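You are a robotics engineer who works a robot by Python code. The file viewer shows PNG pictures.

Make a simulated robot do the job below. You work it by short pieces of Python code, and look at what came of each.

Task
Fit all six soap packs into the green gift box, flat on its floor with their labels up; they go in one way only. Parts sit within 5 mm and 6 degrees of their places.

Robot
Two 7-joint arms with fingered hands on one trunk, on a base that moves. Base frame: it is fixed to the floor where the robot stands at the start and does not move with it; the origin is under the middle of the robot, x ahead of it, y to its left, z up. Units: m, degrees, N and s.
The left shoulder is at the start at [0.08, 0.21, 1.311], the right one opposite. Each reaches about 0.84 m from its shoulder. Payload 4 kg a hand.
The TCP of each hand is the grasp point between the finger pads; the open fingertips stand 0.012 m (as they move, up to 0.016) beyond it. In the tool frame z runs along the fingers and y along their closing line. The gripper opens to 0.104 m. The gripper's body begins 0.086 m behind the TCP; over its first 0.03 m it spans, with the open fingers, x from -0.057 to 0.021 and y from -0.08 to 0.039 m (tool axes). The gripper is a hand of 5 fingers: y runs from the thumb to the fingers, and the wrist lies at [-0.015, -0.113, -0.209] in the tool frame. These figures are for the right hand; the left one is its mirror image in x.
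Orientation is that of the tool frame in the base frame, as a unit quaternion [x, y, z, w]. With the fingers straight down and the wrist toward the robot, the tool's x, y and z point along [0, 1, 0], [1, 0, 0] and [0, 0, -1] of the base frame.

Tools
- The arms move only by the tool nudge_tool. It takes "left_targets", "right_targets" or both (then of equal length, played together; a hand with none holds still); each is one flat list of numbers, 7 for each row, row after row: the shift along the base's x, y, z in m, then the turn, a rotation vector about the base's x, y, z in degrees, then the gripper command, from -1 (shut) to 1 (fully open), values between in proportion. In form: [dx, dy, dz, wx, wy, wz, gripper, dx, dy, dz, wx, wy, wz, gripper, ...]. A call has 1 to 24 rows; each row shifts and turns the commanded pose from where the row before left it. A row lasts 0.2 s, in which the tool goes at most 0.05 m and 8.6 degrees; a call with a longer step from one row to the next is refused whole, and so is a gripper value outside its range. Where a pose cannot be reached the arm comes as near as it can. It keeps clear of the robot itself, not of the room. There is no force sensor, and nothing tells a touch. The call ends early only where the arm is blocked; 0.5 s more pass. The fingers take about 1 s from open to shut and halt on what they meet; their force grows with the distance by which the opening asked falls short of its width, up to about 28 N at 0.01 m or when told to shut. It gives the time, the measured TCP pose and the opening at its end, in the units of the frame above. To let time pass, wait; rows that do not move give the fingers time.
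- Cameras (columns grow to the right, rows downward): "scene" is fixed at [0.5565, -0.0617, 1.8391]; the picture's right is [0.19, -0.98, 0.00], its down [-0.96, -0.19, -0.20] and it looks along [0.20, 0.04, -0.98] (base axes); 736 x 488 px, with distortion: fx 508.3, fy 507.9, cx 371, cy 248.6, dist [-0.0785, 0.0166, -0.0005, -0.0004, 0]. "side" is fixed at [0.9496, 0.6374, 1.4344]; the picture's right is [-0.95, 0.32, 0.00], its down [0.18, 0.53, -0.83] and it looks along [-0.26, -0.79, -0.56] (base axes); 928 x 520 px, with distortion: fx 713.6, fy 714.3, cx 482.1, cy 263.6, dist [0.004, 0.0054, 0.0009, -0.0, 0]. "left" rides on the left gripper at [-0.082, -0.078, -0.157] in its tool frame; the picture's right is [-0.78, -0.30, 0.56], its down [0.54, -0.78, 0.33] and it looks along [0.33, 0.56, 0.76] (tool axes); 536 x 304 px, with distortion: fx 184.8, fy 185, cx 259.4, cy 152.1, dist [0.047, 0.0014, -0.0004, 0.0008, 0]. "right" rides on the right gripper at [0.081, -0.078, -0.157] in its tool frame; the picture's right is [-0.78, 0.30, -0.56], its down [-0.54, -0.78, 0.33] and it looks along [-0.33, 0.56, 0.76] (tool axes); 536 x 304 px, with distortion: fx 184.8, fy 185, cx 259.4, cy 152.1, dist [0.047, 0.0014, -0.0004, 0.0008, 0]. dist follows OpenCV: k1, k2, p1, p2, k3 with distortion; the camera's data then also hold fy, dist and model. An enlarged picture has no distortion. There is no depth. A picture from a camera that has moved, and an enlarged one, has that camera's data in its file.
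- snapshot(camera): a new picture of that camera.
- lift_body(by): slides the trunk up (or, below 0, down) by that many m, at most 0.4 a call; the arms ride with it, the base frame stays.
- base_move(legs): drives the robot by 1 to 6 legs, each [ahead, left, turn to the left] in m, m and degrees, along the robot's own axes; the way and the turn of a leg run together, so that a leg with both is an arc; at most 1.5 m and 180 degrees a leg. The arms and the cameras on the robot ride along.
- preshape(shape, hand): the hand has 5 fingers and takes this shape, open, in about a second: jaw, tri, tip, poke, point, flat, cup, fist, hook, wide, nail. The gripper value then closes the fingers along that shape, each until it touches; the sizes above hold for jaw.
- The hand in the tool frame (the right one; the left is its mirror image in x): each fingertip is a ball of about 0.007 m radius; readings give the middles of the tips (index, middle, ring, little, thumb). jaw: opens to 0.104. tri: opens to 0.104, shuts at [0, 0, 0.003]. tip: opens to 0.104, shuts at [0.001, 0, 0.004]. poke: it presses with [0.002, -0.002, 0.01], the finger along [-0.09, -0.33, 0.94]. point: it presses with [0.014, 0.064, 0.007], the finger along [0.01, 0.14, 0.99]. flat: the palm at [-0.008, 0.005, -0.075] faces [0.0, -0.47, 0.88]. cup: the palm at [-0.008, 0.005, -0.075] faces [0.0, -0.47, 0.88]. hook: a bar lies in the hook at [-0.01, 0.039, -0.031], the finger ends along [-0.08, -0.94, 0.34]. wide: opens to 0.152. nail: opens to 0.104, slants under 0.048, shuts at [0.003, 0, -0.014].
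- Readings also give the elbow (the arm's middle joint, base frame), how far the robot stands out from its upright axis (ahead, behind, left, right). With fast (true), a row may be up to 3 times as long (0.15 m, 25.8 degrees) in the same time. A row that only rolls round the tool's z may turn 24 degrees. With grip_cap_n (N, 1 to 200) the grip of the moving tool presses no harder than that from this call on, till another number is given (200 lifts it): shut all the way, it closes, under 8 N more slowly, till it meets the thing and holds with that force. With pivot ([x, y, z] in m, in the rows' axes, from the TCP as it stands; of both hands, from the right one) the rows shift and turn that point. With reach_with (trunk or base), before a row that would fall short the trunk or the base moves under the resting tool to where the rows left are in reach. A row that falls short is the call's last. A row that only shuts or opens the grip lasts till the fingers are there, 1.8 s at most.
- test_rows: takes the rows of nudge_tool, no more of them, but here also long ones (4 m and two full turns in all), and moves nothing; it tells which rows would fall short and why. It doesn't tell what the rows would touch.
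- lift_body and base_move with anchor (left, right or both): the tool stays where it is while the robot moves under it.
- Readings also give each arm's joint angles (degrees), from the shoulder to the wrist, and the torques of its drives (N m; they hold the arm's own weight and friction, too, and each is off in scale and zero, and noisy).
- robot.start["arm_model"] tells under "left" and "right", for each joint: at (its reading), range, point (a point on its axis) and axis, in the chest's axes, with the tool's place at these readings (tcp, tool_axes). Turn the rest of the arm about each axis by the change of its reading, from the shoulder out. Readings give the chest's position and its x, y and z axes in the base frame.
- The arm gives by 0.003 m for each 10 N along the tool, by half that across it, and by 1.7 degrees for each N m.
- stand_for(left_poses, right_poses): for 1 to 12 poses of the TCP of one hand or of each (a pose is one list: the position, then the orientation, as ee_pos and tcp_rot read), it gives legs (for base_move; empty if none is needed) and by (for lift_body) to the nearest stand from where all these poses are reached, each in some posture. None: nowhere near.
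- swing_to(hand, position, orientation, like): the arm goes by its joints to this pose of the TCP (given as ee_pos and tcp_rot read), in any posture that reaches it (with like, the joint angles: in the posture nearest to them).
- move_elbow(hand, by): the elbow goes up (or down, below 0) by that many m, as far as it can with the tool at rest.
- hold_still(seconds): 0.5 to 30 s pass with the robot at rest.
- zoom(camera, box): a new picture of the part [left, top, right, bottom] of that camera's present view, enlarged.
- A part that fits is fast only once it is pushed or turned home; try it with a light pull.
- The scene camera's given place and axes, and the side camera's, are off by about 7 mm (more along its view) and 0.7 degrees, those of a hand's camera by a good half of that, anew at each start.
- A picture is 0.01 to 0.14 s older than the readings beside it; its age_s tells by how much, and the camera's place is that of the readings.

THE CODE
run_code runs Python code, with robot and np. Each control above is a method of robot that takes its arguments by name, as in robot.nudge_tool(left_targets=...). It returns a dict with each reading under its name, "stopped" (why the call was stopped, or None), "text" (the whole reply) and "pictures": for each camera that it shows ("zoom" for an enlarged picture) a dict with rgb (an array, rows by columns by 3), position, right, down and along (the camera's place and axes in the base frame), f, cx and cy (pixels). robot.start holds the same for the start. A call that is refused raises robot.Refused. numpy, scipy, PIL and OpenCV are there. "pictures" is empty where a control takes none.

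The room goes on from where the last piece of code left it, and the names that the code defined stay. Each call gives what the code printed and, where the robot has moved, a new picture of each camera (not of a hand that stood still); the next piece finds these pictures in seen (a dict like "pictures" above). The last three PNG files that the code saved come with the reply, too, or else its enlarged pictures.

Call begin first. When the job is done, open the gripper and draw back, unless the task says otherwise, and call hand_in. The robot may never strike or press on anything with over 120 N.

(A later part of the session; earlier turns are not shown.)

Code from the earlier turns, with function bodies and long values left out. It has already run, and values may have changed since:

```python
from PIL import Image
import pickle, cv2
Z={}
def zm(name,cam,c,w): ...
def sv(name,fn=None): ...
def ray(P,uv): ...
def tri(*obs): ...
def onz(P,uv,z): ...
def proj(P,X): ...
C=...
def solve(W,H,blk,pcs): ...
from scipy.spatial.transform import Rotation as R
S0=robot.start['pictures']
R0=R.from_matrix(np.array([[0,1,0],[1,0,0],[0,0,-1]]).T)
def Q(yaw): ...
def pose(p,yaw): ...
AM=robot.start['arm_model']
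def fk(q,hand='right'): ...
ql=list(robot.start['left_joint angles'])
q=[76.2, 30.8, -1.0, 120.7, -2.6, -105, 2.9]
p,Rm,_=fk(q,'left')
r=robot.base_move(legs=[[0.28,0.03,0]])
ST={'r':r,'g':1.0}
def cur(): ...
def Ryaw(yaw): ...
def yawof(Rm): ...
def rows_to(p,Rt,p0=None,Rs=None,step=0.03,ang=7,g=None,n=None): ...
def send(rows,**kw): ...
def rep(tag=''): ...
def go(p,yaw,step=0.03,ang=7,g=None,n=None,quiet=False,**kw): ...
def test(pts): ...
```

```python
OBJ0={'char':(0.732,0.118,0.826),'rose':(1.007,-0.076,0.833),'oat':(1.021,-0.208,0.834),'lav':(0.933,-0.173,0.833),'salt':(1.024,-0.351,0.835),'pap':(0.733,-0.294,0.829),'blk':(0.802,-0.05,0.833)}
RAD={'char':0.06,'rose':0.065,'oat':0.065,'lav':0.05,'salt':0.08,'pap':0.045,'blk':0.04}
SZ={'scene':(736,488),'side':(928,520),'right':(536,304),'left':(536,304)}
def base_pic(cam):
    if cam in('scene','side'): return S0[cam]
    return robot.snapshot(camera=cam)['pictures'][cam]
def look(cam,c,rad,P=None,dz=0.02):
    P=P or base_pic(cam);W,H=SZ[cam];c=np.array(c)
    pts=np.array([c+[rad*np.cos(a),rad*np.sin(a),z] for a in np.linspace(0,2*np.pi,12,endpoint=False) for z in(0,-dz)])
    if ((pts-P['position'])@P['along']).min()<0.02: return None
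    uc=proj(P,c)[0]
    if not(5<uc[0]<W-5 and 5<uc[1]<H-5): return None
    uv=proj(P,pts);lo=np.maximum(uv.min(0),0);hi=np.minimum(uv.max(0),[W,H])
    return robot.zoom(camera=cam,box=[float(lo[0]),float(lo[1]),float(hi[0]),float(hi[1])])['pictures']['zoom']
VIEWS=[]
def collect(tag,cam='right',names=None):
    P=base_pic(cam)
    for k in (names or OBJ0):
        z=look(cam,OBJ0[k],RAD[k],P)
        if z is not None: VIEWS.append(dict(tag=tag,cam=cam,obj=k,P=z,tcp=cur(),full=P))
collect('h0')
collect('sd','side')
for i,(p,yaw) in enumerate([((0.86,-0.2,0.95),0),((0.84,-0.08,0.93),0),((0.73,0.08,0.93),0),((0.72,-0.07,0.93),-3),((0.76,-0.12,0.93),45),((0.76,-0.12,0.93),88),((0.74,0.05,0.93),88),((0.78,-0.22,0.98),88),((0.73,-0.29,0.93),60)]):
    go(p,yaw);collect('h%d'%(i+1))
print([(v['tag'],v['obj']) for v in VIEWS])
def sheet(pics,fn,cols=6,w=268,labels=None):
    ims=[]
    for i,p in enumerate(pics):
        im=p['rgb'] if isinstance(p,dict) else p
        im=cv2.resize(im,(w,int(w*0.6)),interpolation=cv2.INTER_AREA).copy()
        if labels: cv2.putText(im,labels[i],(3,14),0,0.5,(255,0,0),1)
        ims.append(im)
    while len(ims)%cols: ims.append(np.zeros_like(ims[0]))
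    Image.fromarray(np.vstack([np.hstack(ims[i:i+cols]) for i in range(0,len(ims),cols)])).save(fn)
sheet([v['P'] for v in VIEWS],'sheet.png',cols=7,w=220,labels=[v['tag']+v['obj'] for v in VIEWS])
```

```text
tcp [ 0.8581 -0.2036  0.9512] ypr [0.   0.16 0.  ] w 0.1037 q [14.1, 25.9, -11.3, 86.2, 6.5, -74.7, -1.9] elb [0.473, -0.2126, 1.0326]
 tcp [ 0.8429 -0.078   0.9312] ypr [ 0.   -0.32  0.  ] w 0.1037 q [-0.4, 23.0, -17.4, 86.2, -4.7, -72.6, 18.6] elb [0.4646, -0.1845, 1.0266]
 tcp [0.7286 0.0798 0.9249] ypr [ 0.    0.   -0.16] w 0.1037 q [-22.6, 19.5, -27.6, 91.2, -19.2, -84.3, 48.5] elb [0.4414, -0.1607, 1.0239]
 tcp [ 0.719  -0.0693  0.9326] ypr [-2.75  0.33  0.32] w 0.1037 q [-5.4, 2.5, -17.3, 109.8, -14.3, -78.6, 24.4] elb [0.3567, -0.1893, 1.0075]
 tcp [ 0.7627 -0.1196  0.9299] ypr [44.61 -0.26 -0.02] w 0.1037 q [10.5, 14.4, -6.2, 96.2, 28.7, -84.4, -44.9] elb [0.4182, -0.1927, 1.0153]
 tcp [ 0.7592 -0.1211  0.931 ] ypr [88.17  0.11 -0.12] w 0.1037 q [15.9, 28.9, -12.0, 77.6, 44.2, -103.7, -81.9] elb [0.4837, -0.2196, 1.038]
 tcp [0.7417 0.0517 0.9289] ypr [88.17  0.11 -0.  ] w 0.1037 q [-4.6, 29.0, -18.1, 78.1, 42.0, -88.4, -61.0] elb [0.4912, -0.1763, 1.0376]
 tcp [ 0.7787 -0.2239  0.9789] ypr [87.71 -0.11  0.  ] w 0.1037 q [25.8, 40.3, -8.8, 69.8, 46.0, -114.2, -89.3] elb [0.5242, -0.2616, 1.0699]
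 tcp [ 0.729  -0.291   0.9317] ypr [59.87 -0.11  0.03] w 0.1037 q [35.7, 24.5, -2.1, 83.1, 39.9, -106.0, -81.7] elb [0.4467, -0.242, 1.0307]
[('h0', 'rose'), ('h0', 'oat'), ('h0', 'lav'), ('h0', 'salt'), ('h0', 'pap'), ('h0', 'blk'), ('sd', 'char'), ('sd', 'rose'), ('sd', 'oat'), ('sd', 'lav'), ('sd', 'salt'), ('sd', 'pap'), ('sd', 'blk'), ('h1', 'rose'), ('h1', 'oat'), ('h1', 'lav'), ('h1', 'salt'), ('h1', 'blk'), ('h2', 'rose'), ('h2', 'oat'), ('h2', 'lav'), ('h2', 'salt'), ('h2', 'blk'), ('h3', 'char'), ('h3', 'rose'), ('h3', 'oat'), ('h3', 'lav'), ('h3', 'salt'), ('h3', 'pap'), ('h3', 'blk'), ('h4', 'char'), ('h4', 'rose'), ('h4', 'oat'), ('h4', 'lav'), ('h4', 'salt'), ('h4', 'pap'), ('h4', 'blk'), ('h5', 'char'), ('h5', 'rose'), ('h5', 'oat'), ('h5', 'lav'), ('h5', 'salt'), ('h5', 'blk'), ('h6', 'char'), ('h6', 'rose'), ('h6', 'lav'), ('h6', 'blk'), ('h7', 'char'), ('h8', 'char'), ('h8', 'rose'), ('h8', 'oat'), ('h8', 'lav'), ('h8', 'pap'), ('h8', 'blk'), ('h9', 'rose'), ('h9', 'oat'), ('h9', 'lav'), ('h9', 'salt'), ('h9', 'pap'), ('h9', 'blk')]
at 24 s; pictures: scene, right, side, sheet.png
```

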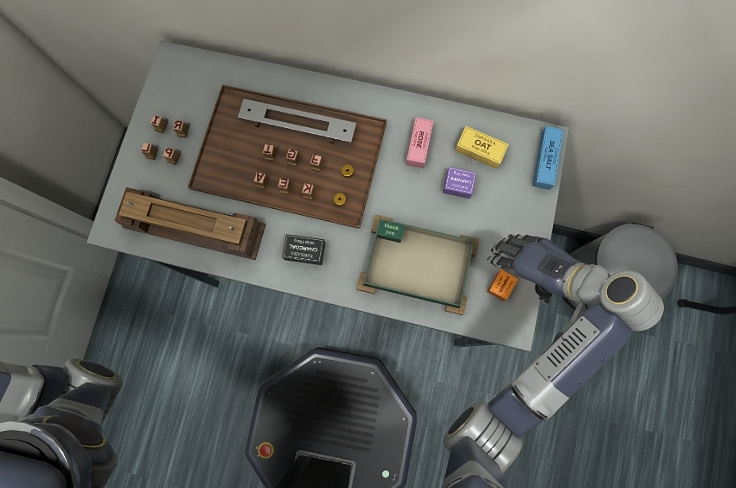

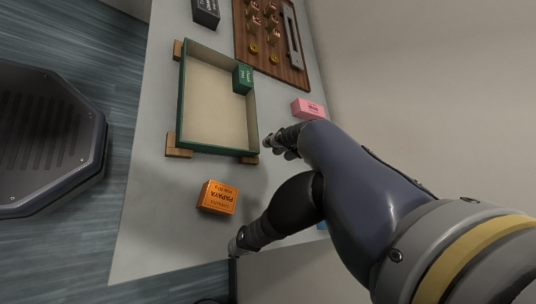

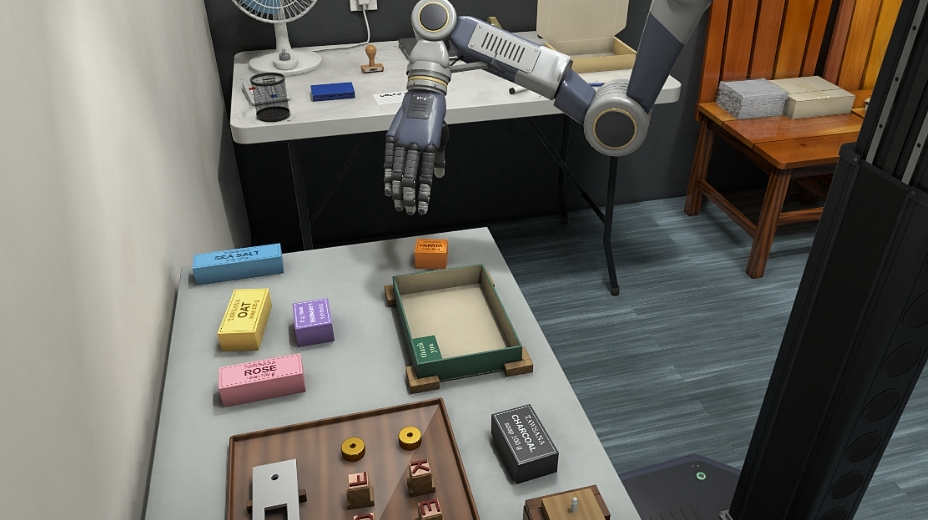

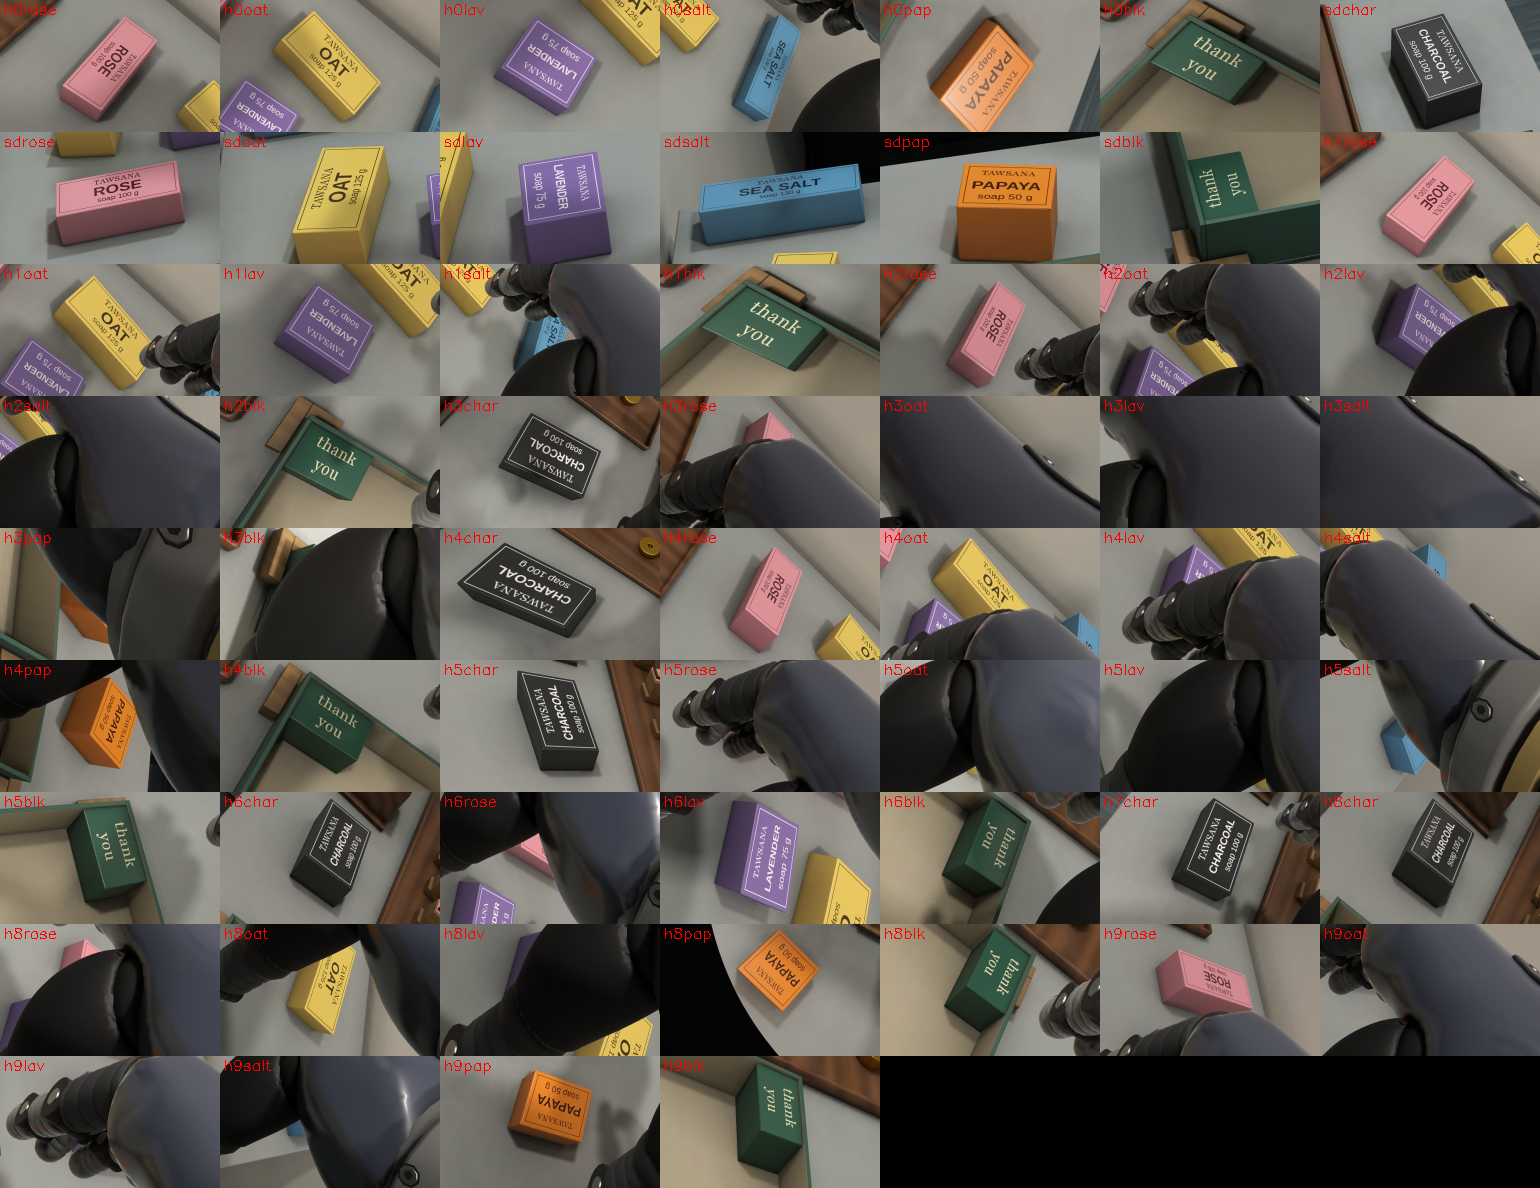

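```python
for k in OBJ0:
    z=look('scene',OBJ0[k],RAD[k]) if k!='pap' else Z['box_s']
    VIEWS.append(dict(tag='sc',cam='scene',obj=k,P=z,tcp=None))
good={'h0':'rose oat lav salt pap blk','sd':'char rose oat lav salt pap blk','h1':'rose oat lav blk','h2':'rose blk','h3':'char','h4':'char rose blk pap','h5':'char blk','h6':'char lav blk','h7':'char','h8':'char pap blk','h9':'rose pap blk','sc':'char rose oat lav salt pap blk'}
GV=[v for v in VIEWS if v['obj'] in good[v['tag']].split()]
# rough dims (L along the text, W) and yaw of text direction
DIM={'char':(0.0785,0.0485),'rose':(0.0985,0.0385),'oat':(0.0985,0.0485),'lav':(0.0585,0.0485),'salt':(0.1285,0.0385),'pap':(0.0485,0.0385),'blk':(0.05,0.029)}
YAW0={'char':92.6,'rose':179,'oat':-104,'lav':88,'salt':178,'pap':-19.5,'blk':-92.7}
RES=0.0002
def plane_img(P,c,yaw,half,res=RES,Rm=None):
    Rm=R.from_euler('z',yaw,degrees=True).as_matrix() if Rm is None else Rm
    nx=int(round(2*half[0]/res))+1;ny=int(round(2*half[1]/res))+1
    X,Y=np.meshgrid((np.arange(nx)-(nx-1)/2)*res,-(np.arange(ny)-(ny-1)/2)*res)
    pts=np.array(c)+X.reshape(-1,1)*Rm[:,0]+Y.reshape(-1,1)*Rm[:,1]
    uv=proj(P,pts).reshape(ny,nx,2).astype(np.float32)
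    return cv2.remap(P['rgb'],uv[...,0],uv[...,1],cv2.INTER_CUBIC)
ims=[];lab=[]
for v in GV:
    k=v['obj'];ims.append(plane_img(v['P'],OBJ0[k],YAW0[k],(0.08,0.048)));lab.append(v['tag']+k)
sheet(ims,'sheet.png',cols=6,w=250,labels=lab)
```

```text
at 24 s; pictures: sheet.png
```

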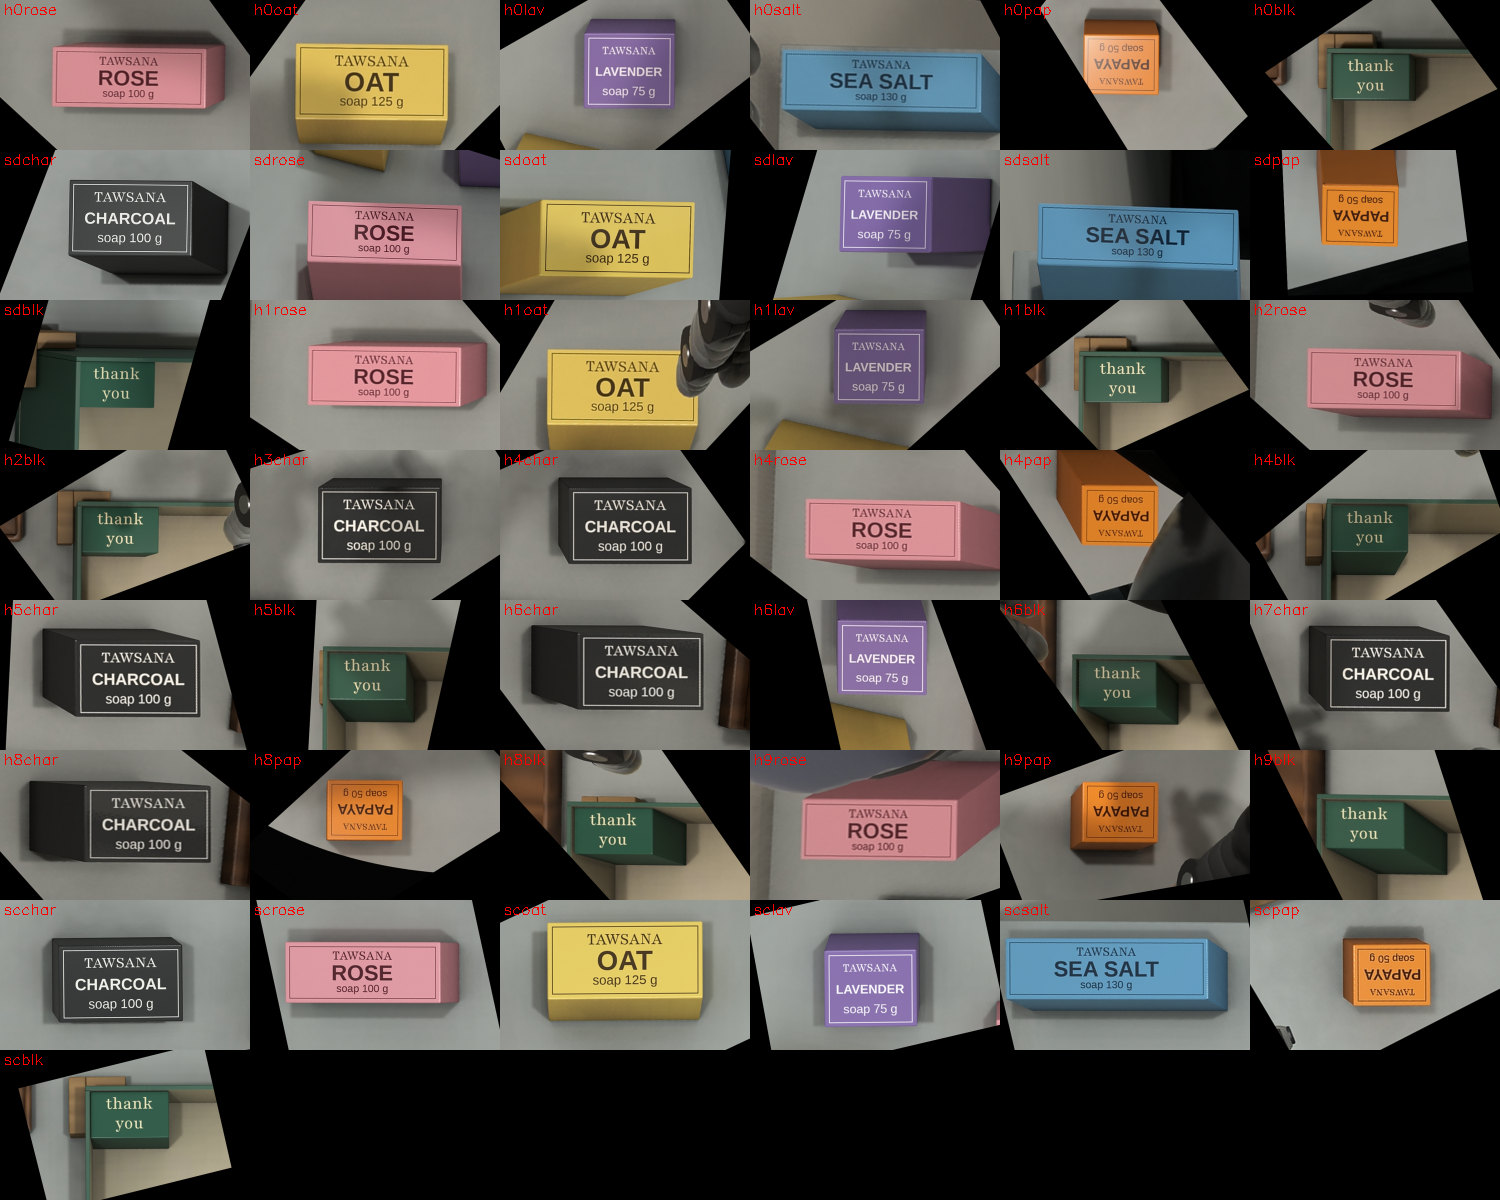

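```python
from scipy.optimize import least_squares
from scipy import ndimage as ndi
YAW0['pap']=160.5
def hp(im,s=6):
    g=im.astype(np.float32).sum(2)/3 if im.ndim==3 else im.astype(np.float32)
    g=np.log(g+25)
    g=cv2.GaussianBlur(g,(0,0),1.2)
    return g-cv2.GaussianBlur(g,(0,0),s)
SGN={'char':1,'lav':1,'rose':-1,'oat':-1,'salt':-1,'pap':-1}
SCV={v['obj']:v for v in GV if v['tag']=='sc'}
# locate the printed frame in the scene views
FR={}
for k in SGN:
    P=SCV[k]['P'];L,W=DIM[k];c=np.array(OBJ0[k]);best=None
    for dy in np.arange(-2,2.01,0.5):
        h=hp(plane_img(P,c,YAW0[k]+dy,(0.08,0.048)))*SGN[k]
        T=np.zeros((int(W/RES)+1,int(L/RES)+1),np.float32)
        for ins in (0.002,0.0025,0.003,0.0035):
            T[:]=0;m=int(ins/RES);cv2.rectangle(T,(m,m),(T.shape[1]-1-m,T.shape[0]-1-m),1,1);T=cv2.GaussianBlur(T,(0,0),1.5)
            s=cv2.matchTemplate(h,T,cv2.TM_CCORR);_,mx,_,loc=cv2.minMaxLoc(s)
            if best is None or mx>best[0]: best=(mx,dy,ins,(loc[0]+(T.shape[1]-1)/2-400)*RES,-(loc[1]+(T.shape[0]-1)/2-240)*RES)
    _,dy,ins,ox,oy=best;yaw=YAW0[k]+dy;Rm=R.from_euler('z',yaw,degrees=True).as_matrix();c=c+Rm[:,0]*ox+Rm[:,1]*oy
    g=cv2.GaussianBlur(P['rgb'].astype(np.float32).sum(2),(0,0),0.7)*SGN[k]
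    def cost(x):
        Rm=R.from_euler('z',yaw+x[2],degrees=True).as_matrix();a,b=x[3]*1e-3,x[4]*1e-3;t=np.linspace(-.95,.95,80)
        q=np.concatenate([np.c_[t*a,t*0+b],np.c_[t*a,t*0-b],np.c_[t*0+a,t*b],np.c_[t*0-a,t*b]])
        uv=proj(P,c+[x[0]*1e-3,x[1]*1e-3,0]+q@Rm[:,:2].T)
        return -ndi.map_coordinates(g,[uv[:,1],uv[:,0]],order=1).mean()
    from scipy.optimize import minimize
    x0=np.array([0,0,0,(L/2-ins)*1e3,(W/2-ins)*1e3])
    o=minimize(cost,x0,method='Nelder-Mead',options=dict(initial_simplex=np.vstack([x0,x0+0.25*np.eye(5)]),xatol=1e-3,fatol=1e-3,maxiter=3000))
    x=o.x;FR[k]=dict(c=c+[x[0]*1e-3,x[1]*1e-3,0],yaw=yaw+x[2],a=x[3]*1e-3,b=x[4]*1e-3)
    print(k,ins,FR[k])
FR['blk']=dict(c=np.array(OBJ0['blk'])+[0.0025,0.0045,0],yaw=-93.3,a=0.02,b=0.011)
ims=[]
for k in FR:
    f=FR[k];im=plane_img(SCV[k]['P'],f['c'],f['yaw'],(0.07,0.042)).copy()
    for sx in(-1,1):
        for sy in(-1,1): cv2.circle(im,(int(round(350+sx*f['a']/RES)),int(round(210+sy*f['b']/RES))),4,(255,0,0),1)
    ims.append(im)
sheet(ims,'sheet.png',cols=3,w=500)
```

```text
char 0.0025 {'c': array([0.7378, 0.1157, 0.826 ]), 'yaw': np.float64(93.14756521420455), 'a': np.float64(0.03665131964464966), 'b': np.float64(0.021563094514761304)}
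lav 0.0025 {'c': array([ 0.9418, -0.1761,  0.833 ]), 'yaw': np.float64(88.48274600368295), 'a': np.float64(0.02654942364040474), 'b': np.float64(0.021510572617341104)}
rose 0.0025 {'c': array([ 1.0149, -0.0777,  0.833 ]), 'yaw': np.float64(178.84342191657305), 'a': np.float64(0.04673043879418596), 'b': np.float64(0.016523903811331994)}
oat 0.0025 {'c': array([ 1.0303, -0.2104,  0.834 ]), 'yaw': np.float64(-103.62586734317415), 'a': np.float64(0.04663395670981135), 'b': np.float64(0.02150853880923024)}
salt 0.0025 {'c': array([ 1.0357, -0.3554,  0.835 ]), 'yaw': np.float64(177.88849189754228), 'a': np.float64(0.061929633458212376), 'b': np.float64(0.016575752029194014)}
pap 0.0025 {'c': array([ 0.7432, -0.2977,  0.829 ]), 'yaw': np.float64(160.65082892344068), 'a': np.float64(0.021673164581296388), 'b': np.float64(0.016619084594653697)}
at 24 s; pictures: sheet.png
```

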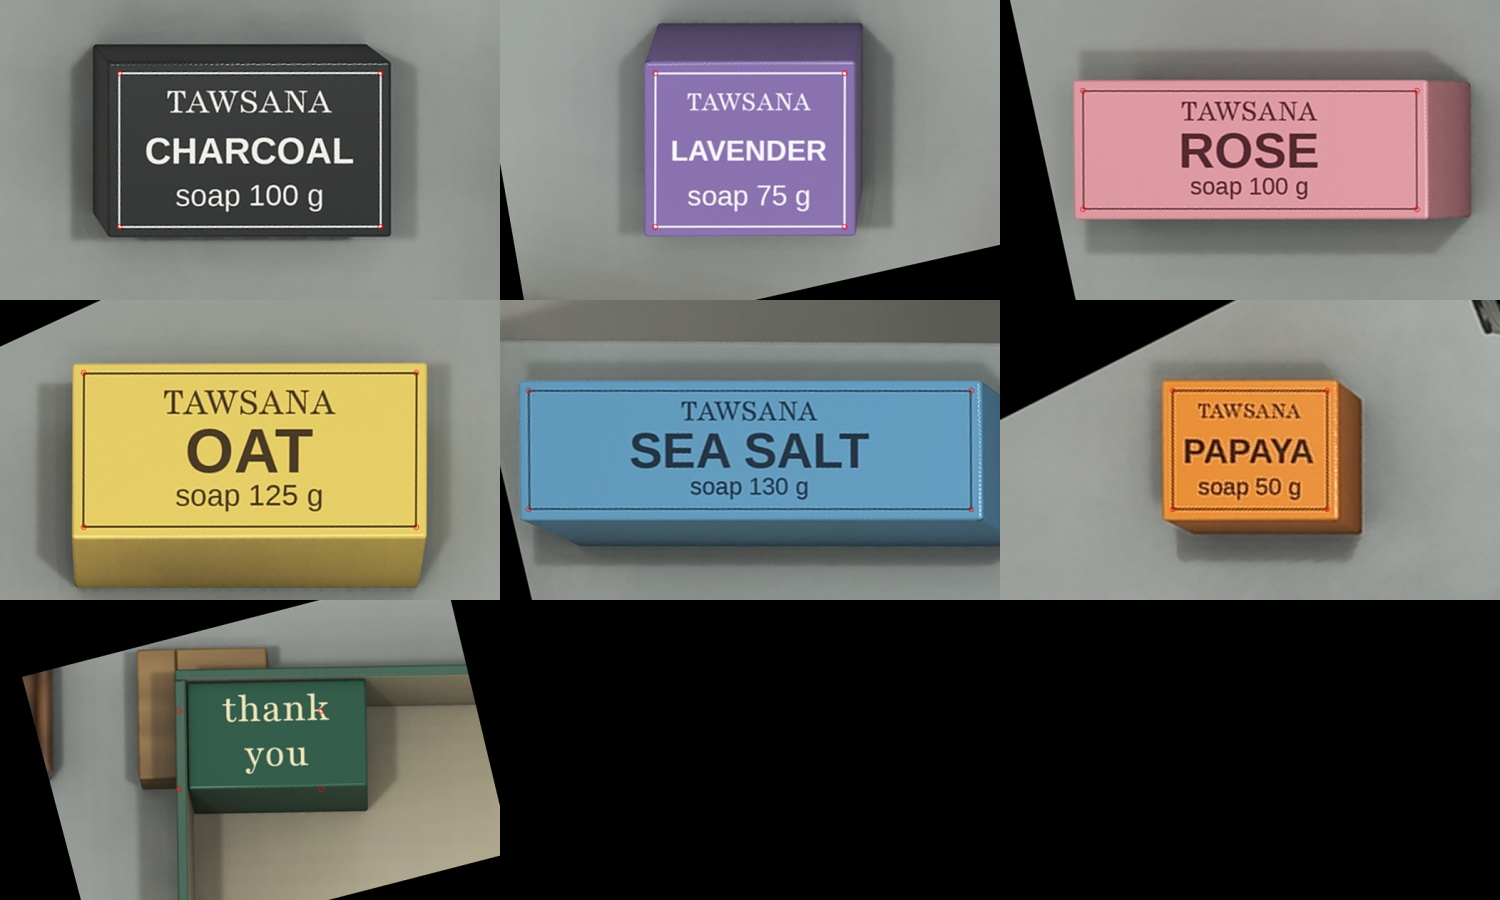

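```python
Rm=R.from_euler('z',-93.3,degrees=True).as_matrix()
FR['blk']=dict(c=FR['blk']['c']+Rm[:,0]*0.0078+Rm[:,1]*0.0043,yaw=-92.2,a=0.018*1.003,b=0.010*1.003)
NOM={'char':(0.08,0.05),'rose':(0.1,0.04),'oat':(0.1,0.05),'lav':(0.06,0.05),'salt':(0.13,0.04),'pap':(0.05,0.04)}
AB={k:(v[0]/2-0.0035,v[1]/2-0.0035) for k,v in NOM.items()};AB['blk']=(0.018,0.010)
TPL={}
for k,f in FR.items():
    a,b=AB[k];Rm=R.from_euler('z',f['yaw'],degrees=True).as_matrix()@np.diag([f['a']/a,f['b']/b,1])
    im=plane_img(SCV[k]['P'],f['c'],0,(a+0.0014,b+0.0014+(0.001 if k=='blk' else 0)),Rm=Rm)
    TPL[k]=dict(rgb=im,h=hp(im,5))
def match(P,k,c,yaw,Rm=None,search=0.018,yaws=(-2,-1,0,1,2),model=cv2.MOTION_HOMOGRAPHY):
    T=TPL[k]['h'][3:-3,3:-3];th,tw=T.shape;a,b=AB[k];best=None
    Rm0=R.from_euler('z',yaw,degrees=True).as_matrix() if Rm is None else Rm
    for dy in yaws:
        Rm=Rm0@R.from_euler('z',dy,degrees=True).as_matrix()
        im=plane_img(P,c,0,(a+search,b+search),Rm=Rm);h=hp(im,5)
        s=cv2.matchTemplate(h,T,cv2.TM_CCOEFF_NORMED);_,mx,_,loc=cv2.minMaxLoc(s)
        if best is None or mx>best[0]: best=(mx,Rm,h,loc)
    mx,Rm,h,loc=best
    Wm=np.array([[1,0,loc[0]],[0,1,loc[1]]],np.float32)
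    try:
        cc,Wm=cv2.findTransformECC(T,h,Wm,cv2.MOTION_AFFINE,(3,200,1e-6),None,5)
        Wm=np.vstack([Wm,[0,0,1]]).astype(np.float32)
        if model==cv2.MOTION_HOMOGRAPHY: cc,Wm=cv2.findTransformECC(T,h,Wm,model,(3,200,1e-6),None,1)
    except cv2.error: return None,0
    q=np.array([[sx*a,sy*b] for sx,sy in((1,1),(-1,1),(-1,-1),(1,-1))])
    px=np.c_[q[:,0]/RES+(tw-1)/2,-q[:,1]/RES+(th-1)/2,np.ones(4)]@Wm.T;px=px[:,:2]/px[:,2:]
    xy=np.c_[(px[:,0]-(h.shape[1]-1)/2)*RES,-(px[:,1]-(h.shape[0]-1)/2)*RES]
    return proj(P,np.array(c)+xy@Rm[:,:2].T),cc
for v in GV:
    k=v['obj'];v['uv'],v['cc']=match(v['P'],k,OBJ0[k],YAW0[k],search=0.022)
print([(v['tag'],v['obj'],round(v['cc'],2)) for v in GV])
def corr(P,d):
    # d: 3 shift (mm) + 3 rot (deg) in camera axes
    M=np.array([P['right'],P['down'],P['along']]).T
    U,_,Vt=np.linalg.svd(M);M=U@Vt
    M2=M@R.from_rotvec(d[3:6],degrees=True).as_matrix()
    Q_=dict(P);Q_['position']=np.array(P['position'])+M@np.array(d[:3])*1e-3;Q_['right'],Q_['down'],Q_['along']=M2.T
    return Q_
SQ=np.array([(1,1),(-1,1),(-1,-1),(1,-1)])
def corners(k,c,yaw,s=1,Rm=None):
    Rm=R.from_euler('z',yaw,degrees=True).as_matrix() if Rm is None else Rm
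    return np.array(c)+(SQ*np.array(AB[k])*s)@Rm[:,:2].T
UV=[v for v in GV if v['cc']>0.75]
tags=sorted({v['tag'] for v in UV if v['cam']=='right'});names=list(OBJ0)
def unpack(x):
    cams=dict(zip(('scene','side','right'),x[:18].reshape(3,6)));ob=dict(zip(names,x[18:18+21].reshape(7,3)));z,zb,s=x[39:42];hv=dict(zip(tags,x[42:].reshape(-1,6)));return cams,ob,z,zb,s,hv
def resid(x,det=False):
    cams,ob,z,zb,s,hv=unpack(x);out=[];D=[]
    for v in UV:
        k=v['obj'];d=cams[v['cam']]+(hv[v['tag']] if v['cam']=='right' else 0)
        P=corr(v['P'],d);X=corners(k,[ob[k][0]*1e-3,ob[k][1]*1e-3,(zb if k=='blk' else z)*1e-3],ob[k][2],1+s*0.01)
        dist=np.linalg.norm(X[0]-P['position'])
        e=(proj(P,X)-v['uv'])*dist/P['f']*1e3;out.append(e.ravel()/0.15);D.append((v['tag'],k,round(float(np.sqrt((e**2).mean())),2)))
    out+= [cams['scene']/[5,5,8,.5,.5,.5],cams['side']/[5,5,8,.5,.5,.5],cams['right']/[3,3,4,.3,.3,.3]]
    out+=[hv[t]/[1,1,1,.15,.15,.15] for t in tags]
    return D if det else np.concatenate(out)
x0=np.r_[np.zeros(18),np.array([[OBJ0[k][0]*1e3,OBJ0[k][1]*1e3,YAW0[k]] for k in names]).ravel(),832,832,0,np.zeros(6*len(tags))]
o=least_squares(resid,x0,loss='soft_l1')
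CAM,OB,ZT,ZB,SS,HV=unpack(o.x)
print(CAM,OB,ZT,ZB,SS,sep='\n');[print(t,HV[t]) for t in HV];print(resid(o.x,True))
cov=np.linalg.inv(o.jac.T@o.jac);print(np.sqrt(np.diag(cov))[:42])
```

```text
[('h0', 'rose', 0.98), ('h0', 'oat', 0.97), ('h0', 'lav', 0.99), ('h0', 'salt', 0.95), ('h0', 'pap', 0.83), ('h0', 'blk', 1.0), ('sd', 'char', 0.99), ('sd', 'rose', 0.99), ('sd', 'oat', 0.99), ('sd', 'lav', 1.0), ('sd', 'salt', 0.98), ('sd', 'pap', 0.98), ('sd', 'blk', 1.0), ('h1', 'rose', 0.97), ('h1', 'oat', 0.92), ('h1', 'lav', 1.0), ('h1', 'blk', 1.0), ('h2', 'rose', 0.97), ('h2', 'blk', 1.0), ('h3', 'char', 0.97), ('h4', 'char', 0.98), ('h4', 'rose', 0.96), ('h4', 'pap', 0.98), ('h4', 'blk', 1.0), ('h5', 'char', 0.96), ('h5', 'blk', 1.0), ('h6', 'char', 0.95), ('h6', 'lav', 0.99), ('h6', 'blk', 1.0), ('h7', 'char', 0.96), ('h8', 'char', 0.93), ('h8', 'pap', 0.99), ('h8', 'blk', 0.99), ('h9', 'rose', 0.92), ('h9', 'pap', 0.98), ('h9', 'blk', 0.99), ('sc', 'char', 1.0), ('sc', 'rose', 1.0), ('sc', 'oat', 1.0), ('sc', 'lav', 1.0), ('sc', 'salt', 1.0), ('sc', 'pap', 1.0), ('sc', 'blk', 1.0)]
{'scene': array([-3.5362,  3.9367,  7.3243, -0.2683, -0.3516,  0.8605]), 'side': array([-2.2046,  1.6166,  2.4343,  0.1736, -0.0126, -0.5508]), 'right': array([ 0.1506, -1.7579, -2.896 , -0.4717, -0.2701, -0.1381])}
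{'char': array([728.7027, 122.1568,  92.3179]), 'rose': array([1001.5831,  -72.5666,  178.0798]), 'oat': array([1015.0125, -204.4865, -104.5637]), 'lav': array([ 927.6952, -169.2398,   87.6308]), 'salt': array([1018.3087, -348.2594,  177.2129]), 'pap': array([ 728.3486, -286.2846,  159.9246]), 'blk': array([796.7392, -45.9526, -93.0766])}
830.2692876497476
833.1942471251808
-0.6539826310299264
h0 [-0.2766 -0.6417  0.5937 -0.0924  0.0136 -0.119 ]
h1 [-0.0065 -0.7544 -0.1732 -0.0443  0.0079  0.0072]
h2 [-0.0098 -0.3578  0.7227 -0.0357 -0.0264 -0.0607]
h3 [ 0.6215  0.1558 -1.0749 -0.0028  0.0523 -0.0079]
h4 [ 0.3581  1.3185  0.027   0.0626 -0.0695  0.0856]
h5 [-1.3416  0.3067  0.1403 -0.0243 -0.0629  0.0687]
h6 [ 1.1815 -0.4013  0.5277 -0.009   0.0728  0.0349]
h7 [ 0.2939  0.0882 -0.4905 -0.0084  0.0191 -0.0217]
h8 [ 0.0804  0.2793 -0.4381  0.011  -0.0302 -0.0051]
h9 [-1.9401  0.0826 -0.1321  0.0762 -0.0293 -0.0258]
[('h0', 'rose', 0.08), ('h0', 'oat', 0.09), ('h0', 'lav', 0.09), ('h0', 'salt', 0.11), ('h0', 'pap', 0.1), ('h0', 'blk', 0.04), ('sd', 'char', 0.08), ('sd', 'rose', 0.1), ('sd', 'oat', 0.08), ('sd', 'lav', 0.07), ('sd', 'salt', 0.17), ('sd', 'pap', 0.04), ('sd', 'blk', 0.04), ('h1', 'rose', 0.06), ('h1', 'oat', 0.09), ('h1', 'lav', 0.07), ('h1', 'blk', 0.04), ('h2', 'rose', 0.05), ('h2', 'blk', 0.02), ('h3', 'char', 0.05), ('h4', 'char', 0.08), ('h4', 'rose', 0.09), ('h4', 'pap', 0.05), ('h4', 'blk', 0.03), ('h5', 'char', 0.08), ('h5', 'blk', 0.03), ('h6', 'char', 0.07), ('h6', 'lav', 0.08), ('h6', 'blk', 0.02), ('h7', 'char', 0.03), ('h8', 'char', 0.09), ('h8', 'pap', 0.05), ('h8', 'blk', 0.04), ('h9', 'rose', 0.07), ('h9', 'pap', 0.04), ('h9', 'blk', 0.03), ('sc', 'char', 0.07), ('sc', 'rose', 0.05), ('sc', 'oat', 0.1), ('sc', 'lav', 0.08), ('sc', 'salt', 0.1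), ('sc', 'pap', 0.08), ('sc', 'blk', 0.02)]
[1.6269 1.5523 3.7848 0.0685 0.0808 0.1565 2.272  2.7677 2.99   0.0247 0.1332 0.0909 1.8663 1.2899 2.5319 0.1056 0.0848 0.132  0.9454 0.9748 0.165
 0.8722 0.9074 0.1641 0.9238 0.9259 0.1677 0.7557 0.7562 0.1714 1.1069 1.08   0.1673 0.8169 0.7502 0.1713 0.6714 0.6873 0.17   3.3424 3.3401 0.2782]
at 24 s; pictures: none, as the robot has not moved
```

```python
def Rt(yaw,rx=0,ry=0): return R.from_rotvec([rx,ry,0],degrees=True)*Ryaw(yaw)
n0=len(VIEWS)
for i,(p,Rr) in enumerate([((0.76,-0.12,0.95),Rt(45,0,-35)),((0.84,-0.10,0.95),Rt(0,0,-35)),((0.80,-0.05,0.95),Rt(0,30,0)),((0.78,-0.10,0.95),Rt(0,-30,0)),((0.72,-0.08,0.94),Rt(0,0,22)),((0.74,-0.05,0.95),Rt(60,30,-10))]):
    go(p,Rr);collect('t%d'%i)
sheet([v['P'] for v in VIEWS[n0:]],'sheet.png',cols=7,w=220,labels=[v['tag']+v['obj'] for v in VIEWS[n0:]])
for v in VIEWS[n0:]:
    k=v['obj'];c=[OB[k][0]*1e-3,OB[k][1]*1e-3,0.831]
    v['uv'],v['cc']=match(corr(v['P'],CAM['right']),k,c,OB[k][2],search=0.012,yaws=(0,))
print([(v['tag'],v['obj'],round(v['cc'],2)) for v in VIEWS[n0:]])
```

```text
tcp [ 0.7592 -0.1159  0.9498] ypr [ 50.74 -23.72 -26.19] w 0.1037 q [19.9, -10.6, -11.0, 108.5, 45.2, -48.7, -79.3] elb [0.2914, -0.1599, 1.0192]
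 tcp [ 0.8414 -0.0998  0.9484] ypr [  0.03 -35.15  -0.09] w 0.1037 q [33.4, -1.8, -46.1, 95.7, -30.2, -25.4, 30.3] elb [0.3371, -0.178, 1.0128]
 tcp [ 0.7984 -0.0507  0.9506] ypr [ 0.24  0.27 30.  ] w 0.1037 q [36.5, 15.9, -46.4, 96.1, 29.1, -63.9, 21.0] elb [0.4116, -0.2337, 1.0189]
 tcp [ 0.783  -0.0993  0.9505] ypr [ -0.03  -0.51 -30.15] w 0.1037 q [16.3, 30.1, -64.0, 91.7, -19.3, -96.2, 32.8] elb [0.4951, -0.2365, 1.05]
 tcp [ 0.7183 -0.0802  0.9387] ypr [ 0.27 22.27  0.14] w 0.1037 q [21.4, 25.3, -46.0, 97.7, 12.5, -101.4, 27.7] elb [0.4647, -0.2357, 1.033]
 tcp [ 0.7402 -0.0506  0.9491] ypr [ 57.83 -30.94   7.4 ] w 0.1037 q [45.2, 8.0, -37.0, 90.7, 70.4, -76.1, -69.7] elb [0.372, -0.2068, 1.0157]
[('t0', 'char', 0.92), ('t0', 'rose', 0.91), ('t0', 'oat', 0.1), ('t0', 'lav', 0), ('t0', 'salt', 0.69), ('t0', 'blk', 1.0), ('t1', 'rose', 0.97), ('t1', 'oat', 0.83), ('t1', 'lav', 0.81), ('t1', 'salt', 0), ('t1', 'blk', 1.0), ('t2', 'char', 0.97), ('t2', 'rose', 0.49), ('t2', 'oat', 0.56), ('t2', 'lav', 0.07), ('t2', 'salt', 0.95), ('t2', 'blk', 1.0), ('t3', 'rose', 0.94), ('t3', 'oat', 0.82), ('t3', 'lav', 0.97), ('t3', 'salt', 0.5), ('t3', 'pap', 0.59), ('t3', 'blk', 1.0), ('t4', 'char', 0.98), ('t4', 'rose', 0.97), ('t4', 'oat', 0.95), ('t4', 'lav', 0.98), ('t4', 'salt', 0.93), ('t4', 'pap', 0.63), ('t4', 'blk', 1.0), ('t5', 'char', 0.95), ('t5', 'rose', 0.9), ('t5', 'blk', 0)]
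at 36 s; pictures: scene, right, side, sheet.png
```

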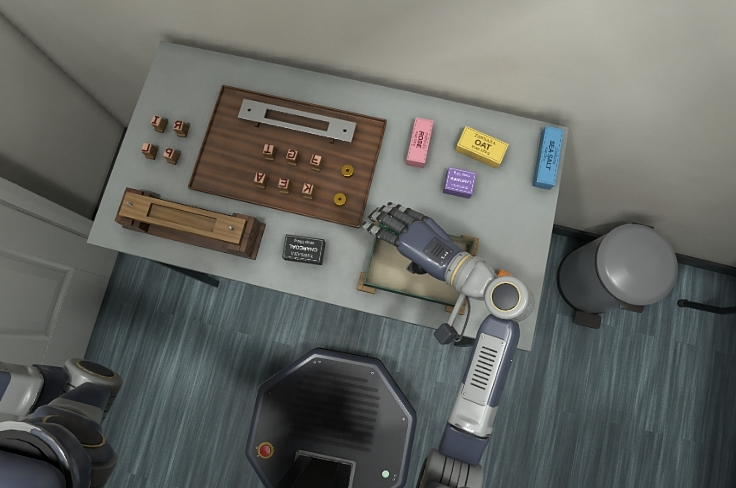

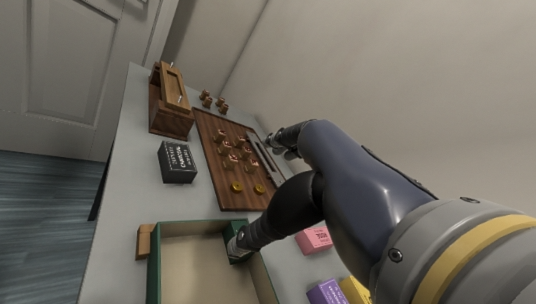

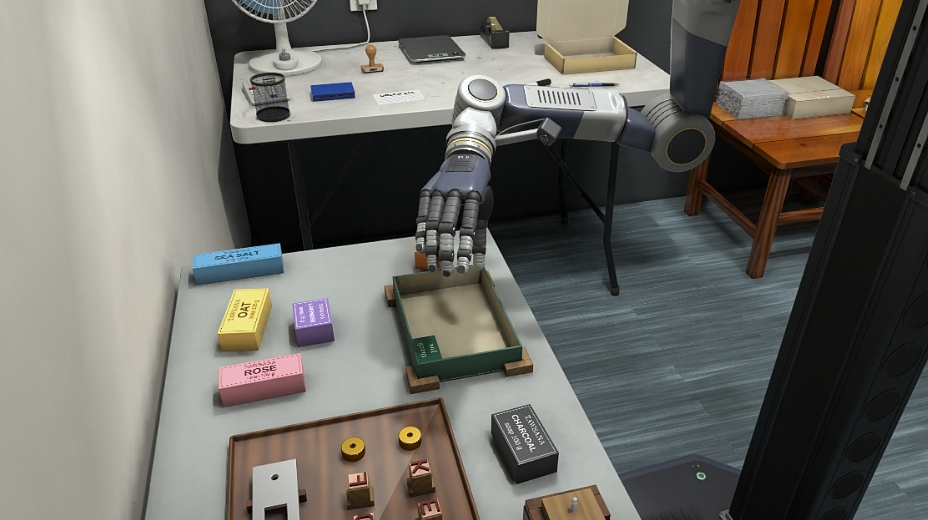

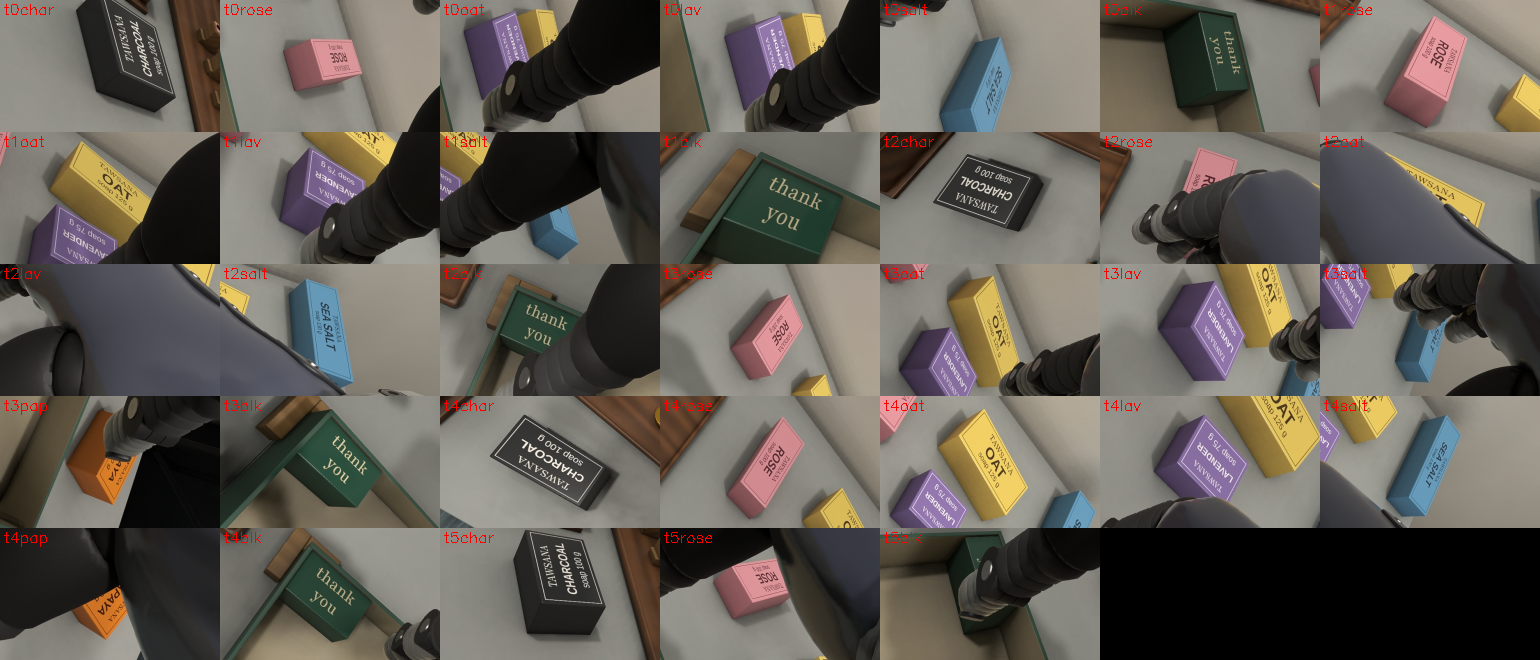

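```python
UV=[v for v in GV if v['cc']>0.75]+[v for v in VIEWS[n0:] if v['cc']>0.895]
tags=sorted({v['tag'] for v in UV if v['cam']=='right'})
x0=np.r_[o.x[:42],np.zeros(6*len(tags))]
o=least_squares(resid,x0,loss='soft_l1')
CAM,OB,ZT,ZB,SS,HV=unpack(o.x)
print(CAM,OB,ZT,ZB,SS,sep='\n');[print(t,HV[t]) for t in HV];print(max(resid(o.x,True),key=lambda a:a[2]))
cov=np.linalg.inv(o.jac.T@o.jac);print(np.sqrt(np.diag(cov))[:42])
def CP(P,cam,tag=None): return corr(P,CAM[cam]+(HV[tag] if tag else 0))
bs=CP(Z['box_s'],'scene');bd=CP(Z['box_d'],'side')
for p,q in C['box'][2]: print(tri((bs,p),(bd,q)))
print('table',tri((CP(Z['char_s'],'scene'),(252,303)),(CP(Z['char_d'],'side'),(644,421))),tri((CP(Z['packs_s'],'scene'),(48,266)),(CP(Z['packs_d'],'side'),(593,457))))
go((0.80,-0.33,0.98),20)
zm('b1','scene',(422,262),125);zm('b2','side',(458,320),230)
sv('b1');sv('b2')
```

```text
{'scene': array([-2.9871,  3.2547,  6.527 , -0.295 , -0.3836,  0.8454]), 'side': array([-1.9923,  0.6107,  2.4402,  0.182 , -0.0229, -0.5634]), 'right': array([ 0.7208, -2.3242, -3.864 , -0.4703, -0.269 , -0.1836])}
{'char': array([728.6012, 122.0857,  92.3376]), 'rose': array([1001.2684,  -72.421 ,  178.1155]), 'oat': array([1014.7252, -204.2249, -104.5423]), 'lav': array([ 927.4901, -169.0619,   87.6467]), 'salt': array([1018.0345, -347.8586,  177.2693]), 'pap': array([ 728.3529, -286.0866,  159.9455]), 'blk': array([796.6123, -45.9279, -93.0562])}
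831.7483474432751
834.6927098600579
-0.7464365397547054
h0 [-0.2254 -0.5004  0.6974 -0.0916 -0.0087 -0.0907]
h1 [ 0.0313 -0.6045 -0.2039 -0.0384 -0.0051  0.033 ]
h2 [ 0.0186 -0.2125  0.6835 -0.041  -0.0193 -0.0568]
h3 [ 0.7372  0.2732 -1.0253 -0.0179  0.0623 -0.0005]
h4 [ 0.5937  1.4503  0.0142  0.0611 -0.0874  0.1162]
h5 [-1.1934  0.3481  0.0862 -0.0265 -0.0675  0.1048]
h6 [ 1.3553 -0.3108  0.6041  0.0047  0.0705  0.0713]
h7 [ 0.3508  0.1253 -0.4667 -0.0146  0.0271 -0.0096]
h8 [ 0.1851  0.3036 -0.3061  0.0218 -0.0205  0.0235]
h9 [-1.7258  0.135   0.032   0.0991 -0.0404  0.0087]
t0 [ 0.3936 -0.2791  0.3314  0.0553  0.0239 -0.0663]
t1 [-0.7788 -0.2713 -0.3176 -0.0265 -0.0326 -0.0413]
t2 [ 0.2137 -0.6302  0.1737  0.0584  0.0577 -0.075 ]
t3 [-0.1127  0.057  -0.2807 -0.0272  0.0601 -0.0184]
t4 [-0.5487  0.2739  0.6412 -0.0342 -0.0169  0.0561]
t5 [ 0.0903  0.0439 -1.2476 -0.0365 -0.0572 -0.081 ]
('sd', 'salt', 0.18)
[1.4739 1.3126 2.3654 0.0665 0.074  0.1038 1.5582 0.9204 2.4307 0.0244 0.0898 0.0614 0.6968 0.6243 0.8251 0.0758 0.0615 0.085  0.6851 0.8642 0.1094
 0.758  0.6851 0.1091 0.8009 0.7001 0.1153 0.6286 0.5953 0.1191 0.9017 0.8813 0.1101 0.6105 0.6595 0.123  0.5146 0.5784 0.1175 0.995  0.9883 0.264 ]
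(array([ 0.8147, -0.0188,  0.837 ]), np.float64(0.0003466371797473797))
(array([ 0.8046, -0.2145,  0.8364]), np.float64(0.0003181559449117127))
(array([ 0.6693, -0.2081,  0.8357]), np.float64(9.488700380393465e-05))
(array([ 0.6802, -0.012 ,  0.8358]), np.float64(2.24490471239588e-06))
table (array([0.7027, 0.1601, 0.8007]), np.float64(0.00014099784350774766)) (array([ 0.9532, -0.0522,  0.8003]), np.float64(2.8202379417547543e-05))
 tcp [ 0.7985 -0.3336  0.9795] ypr [19.95 -0.07 -0.09] w 0.1037 q [54.4, 32.8, -32.3, 86.7, 40.8, -83.9, -34.9] elb [0.438, -0.31, 1.0487]
at 38 s; pictures: scene, right, side, b1.png, b2.png
```

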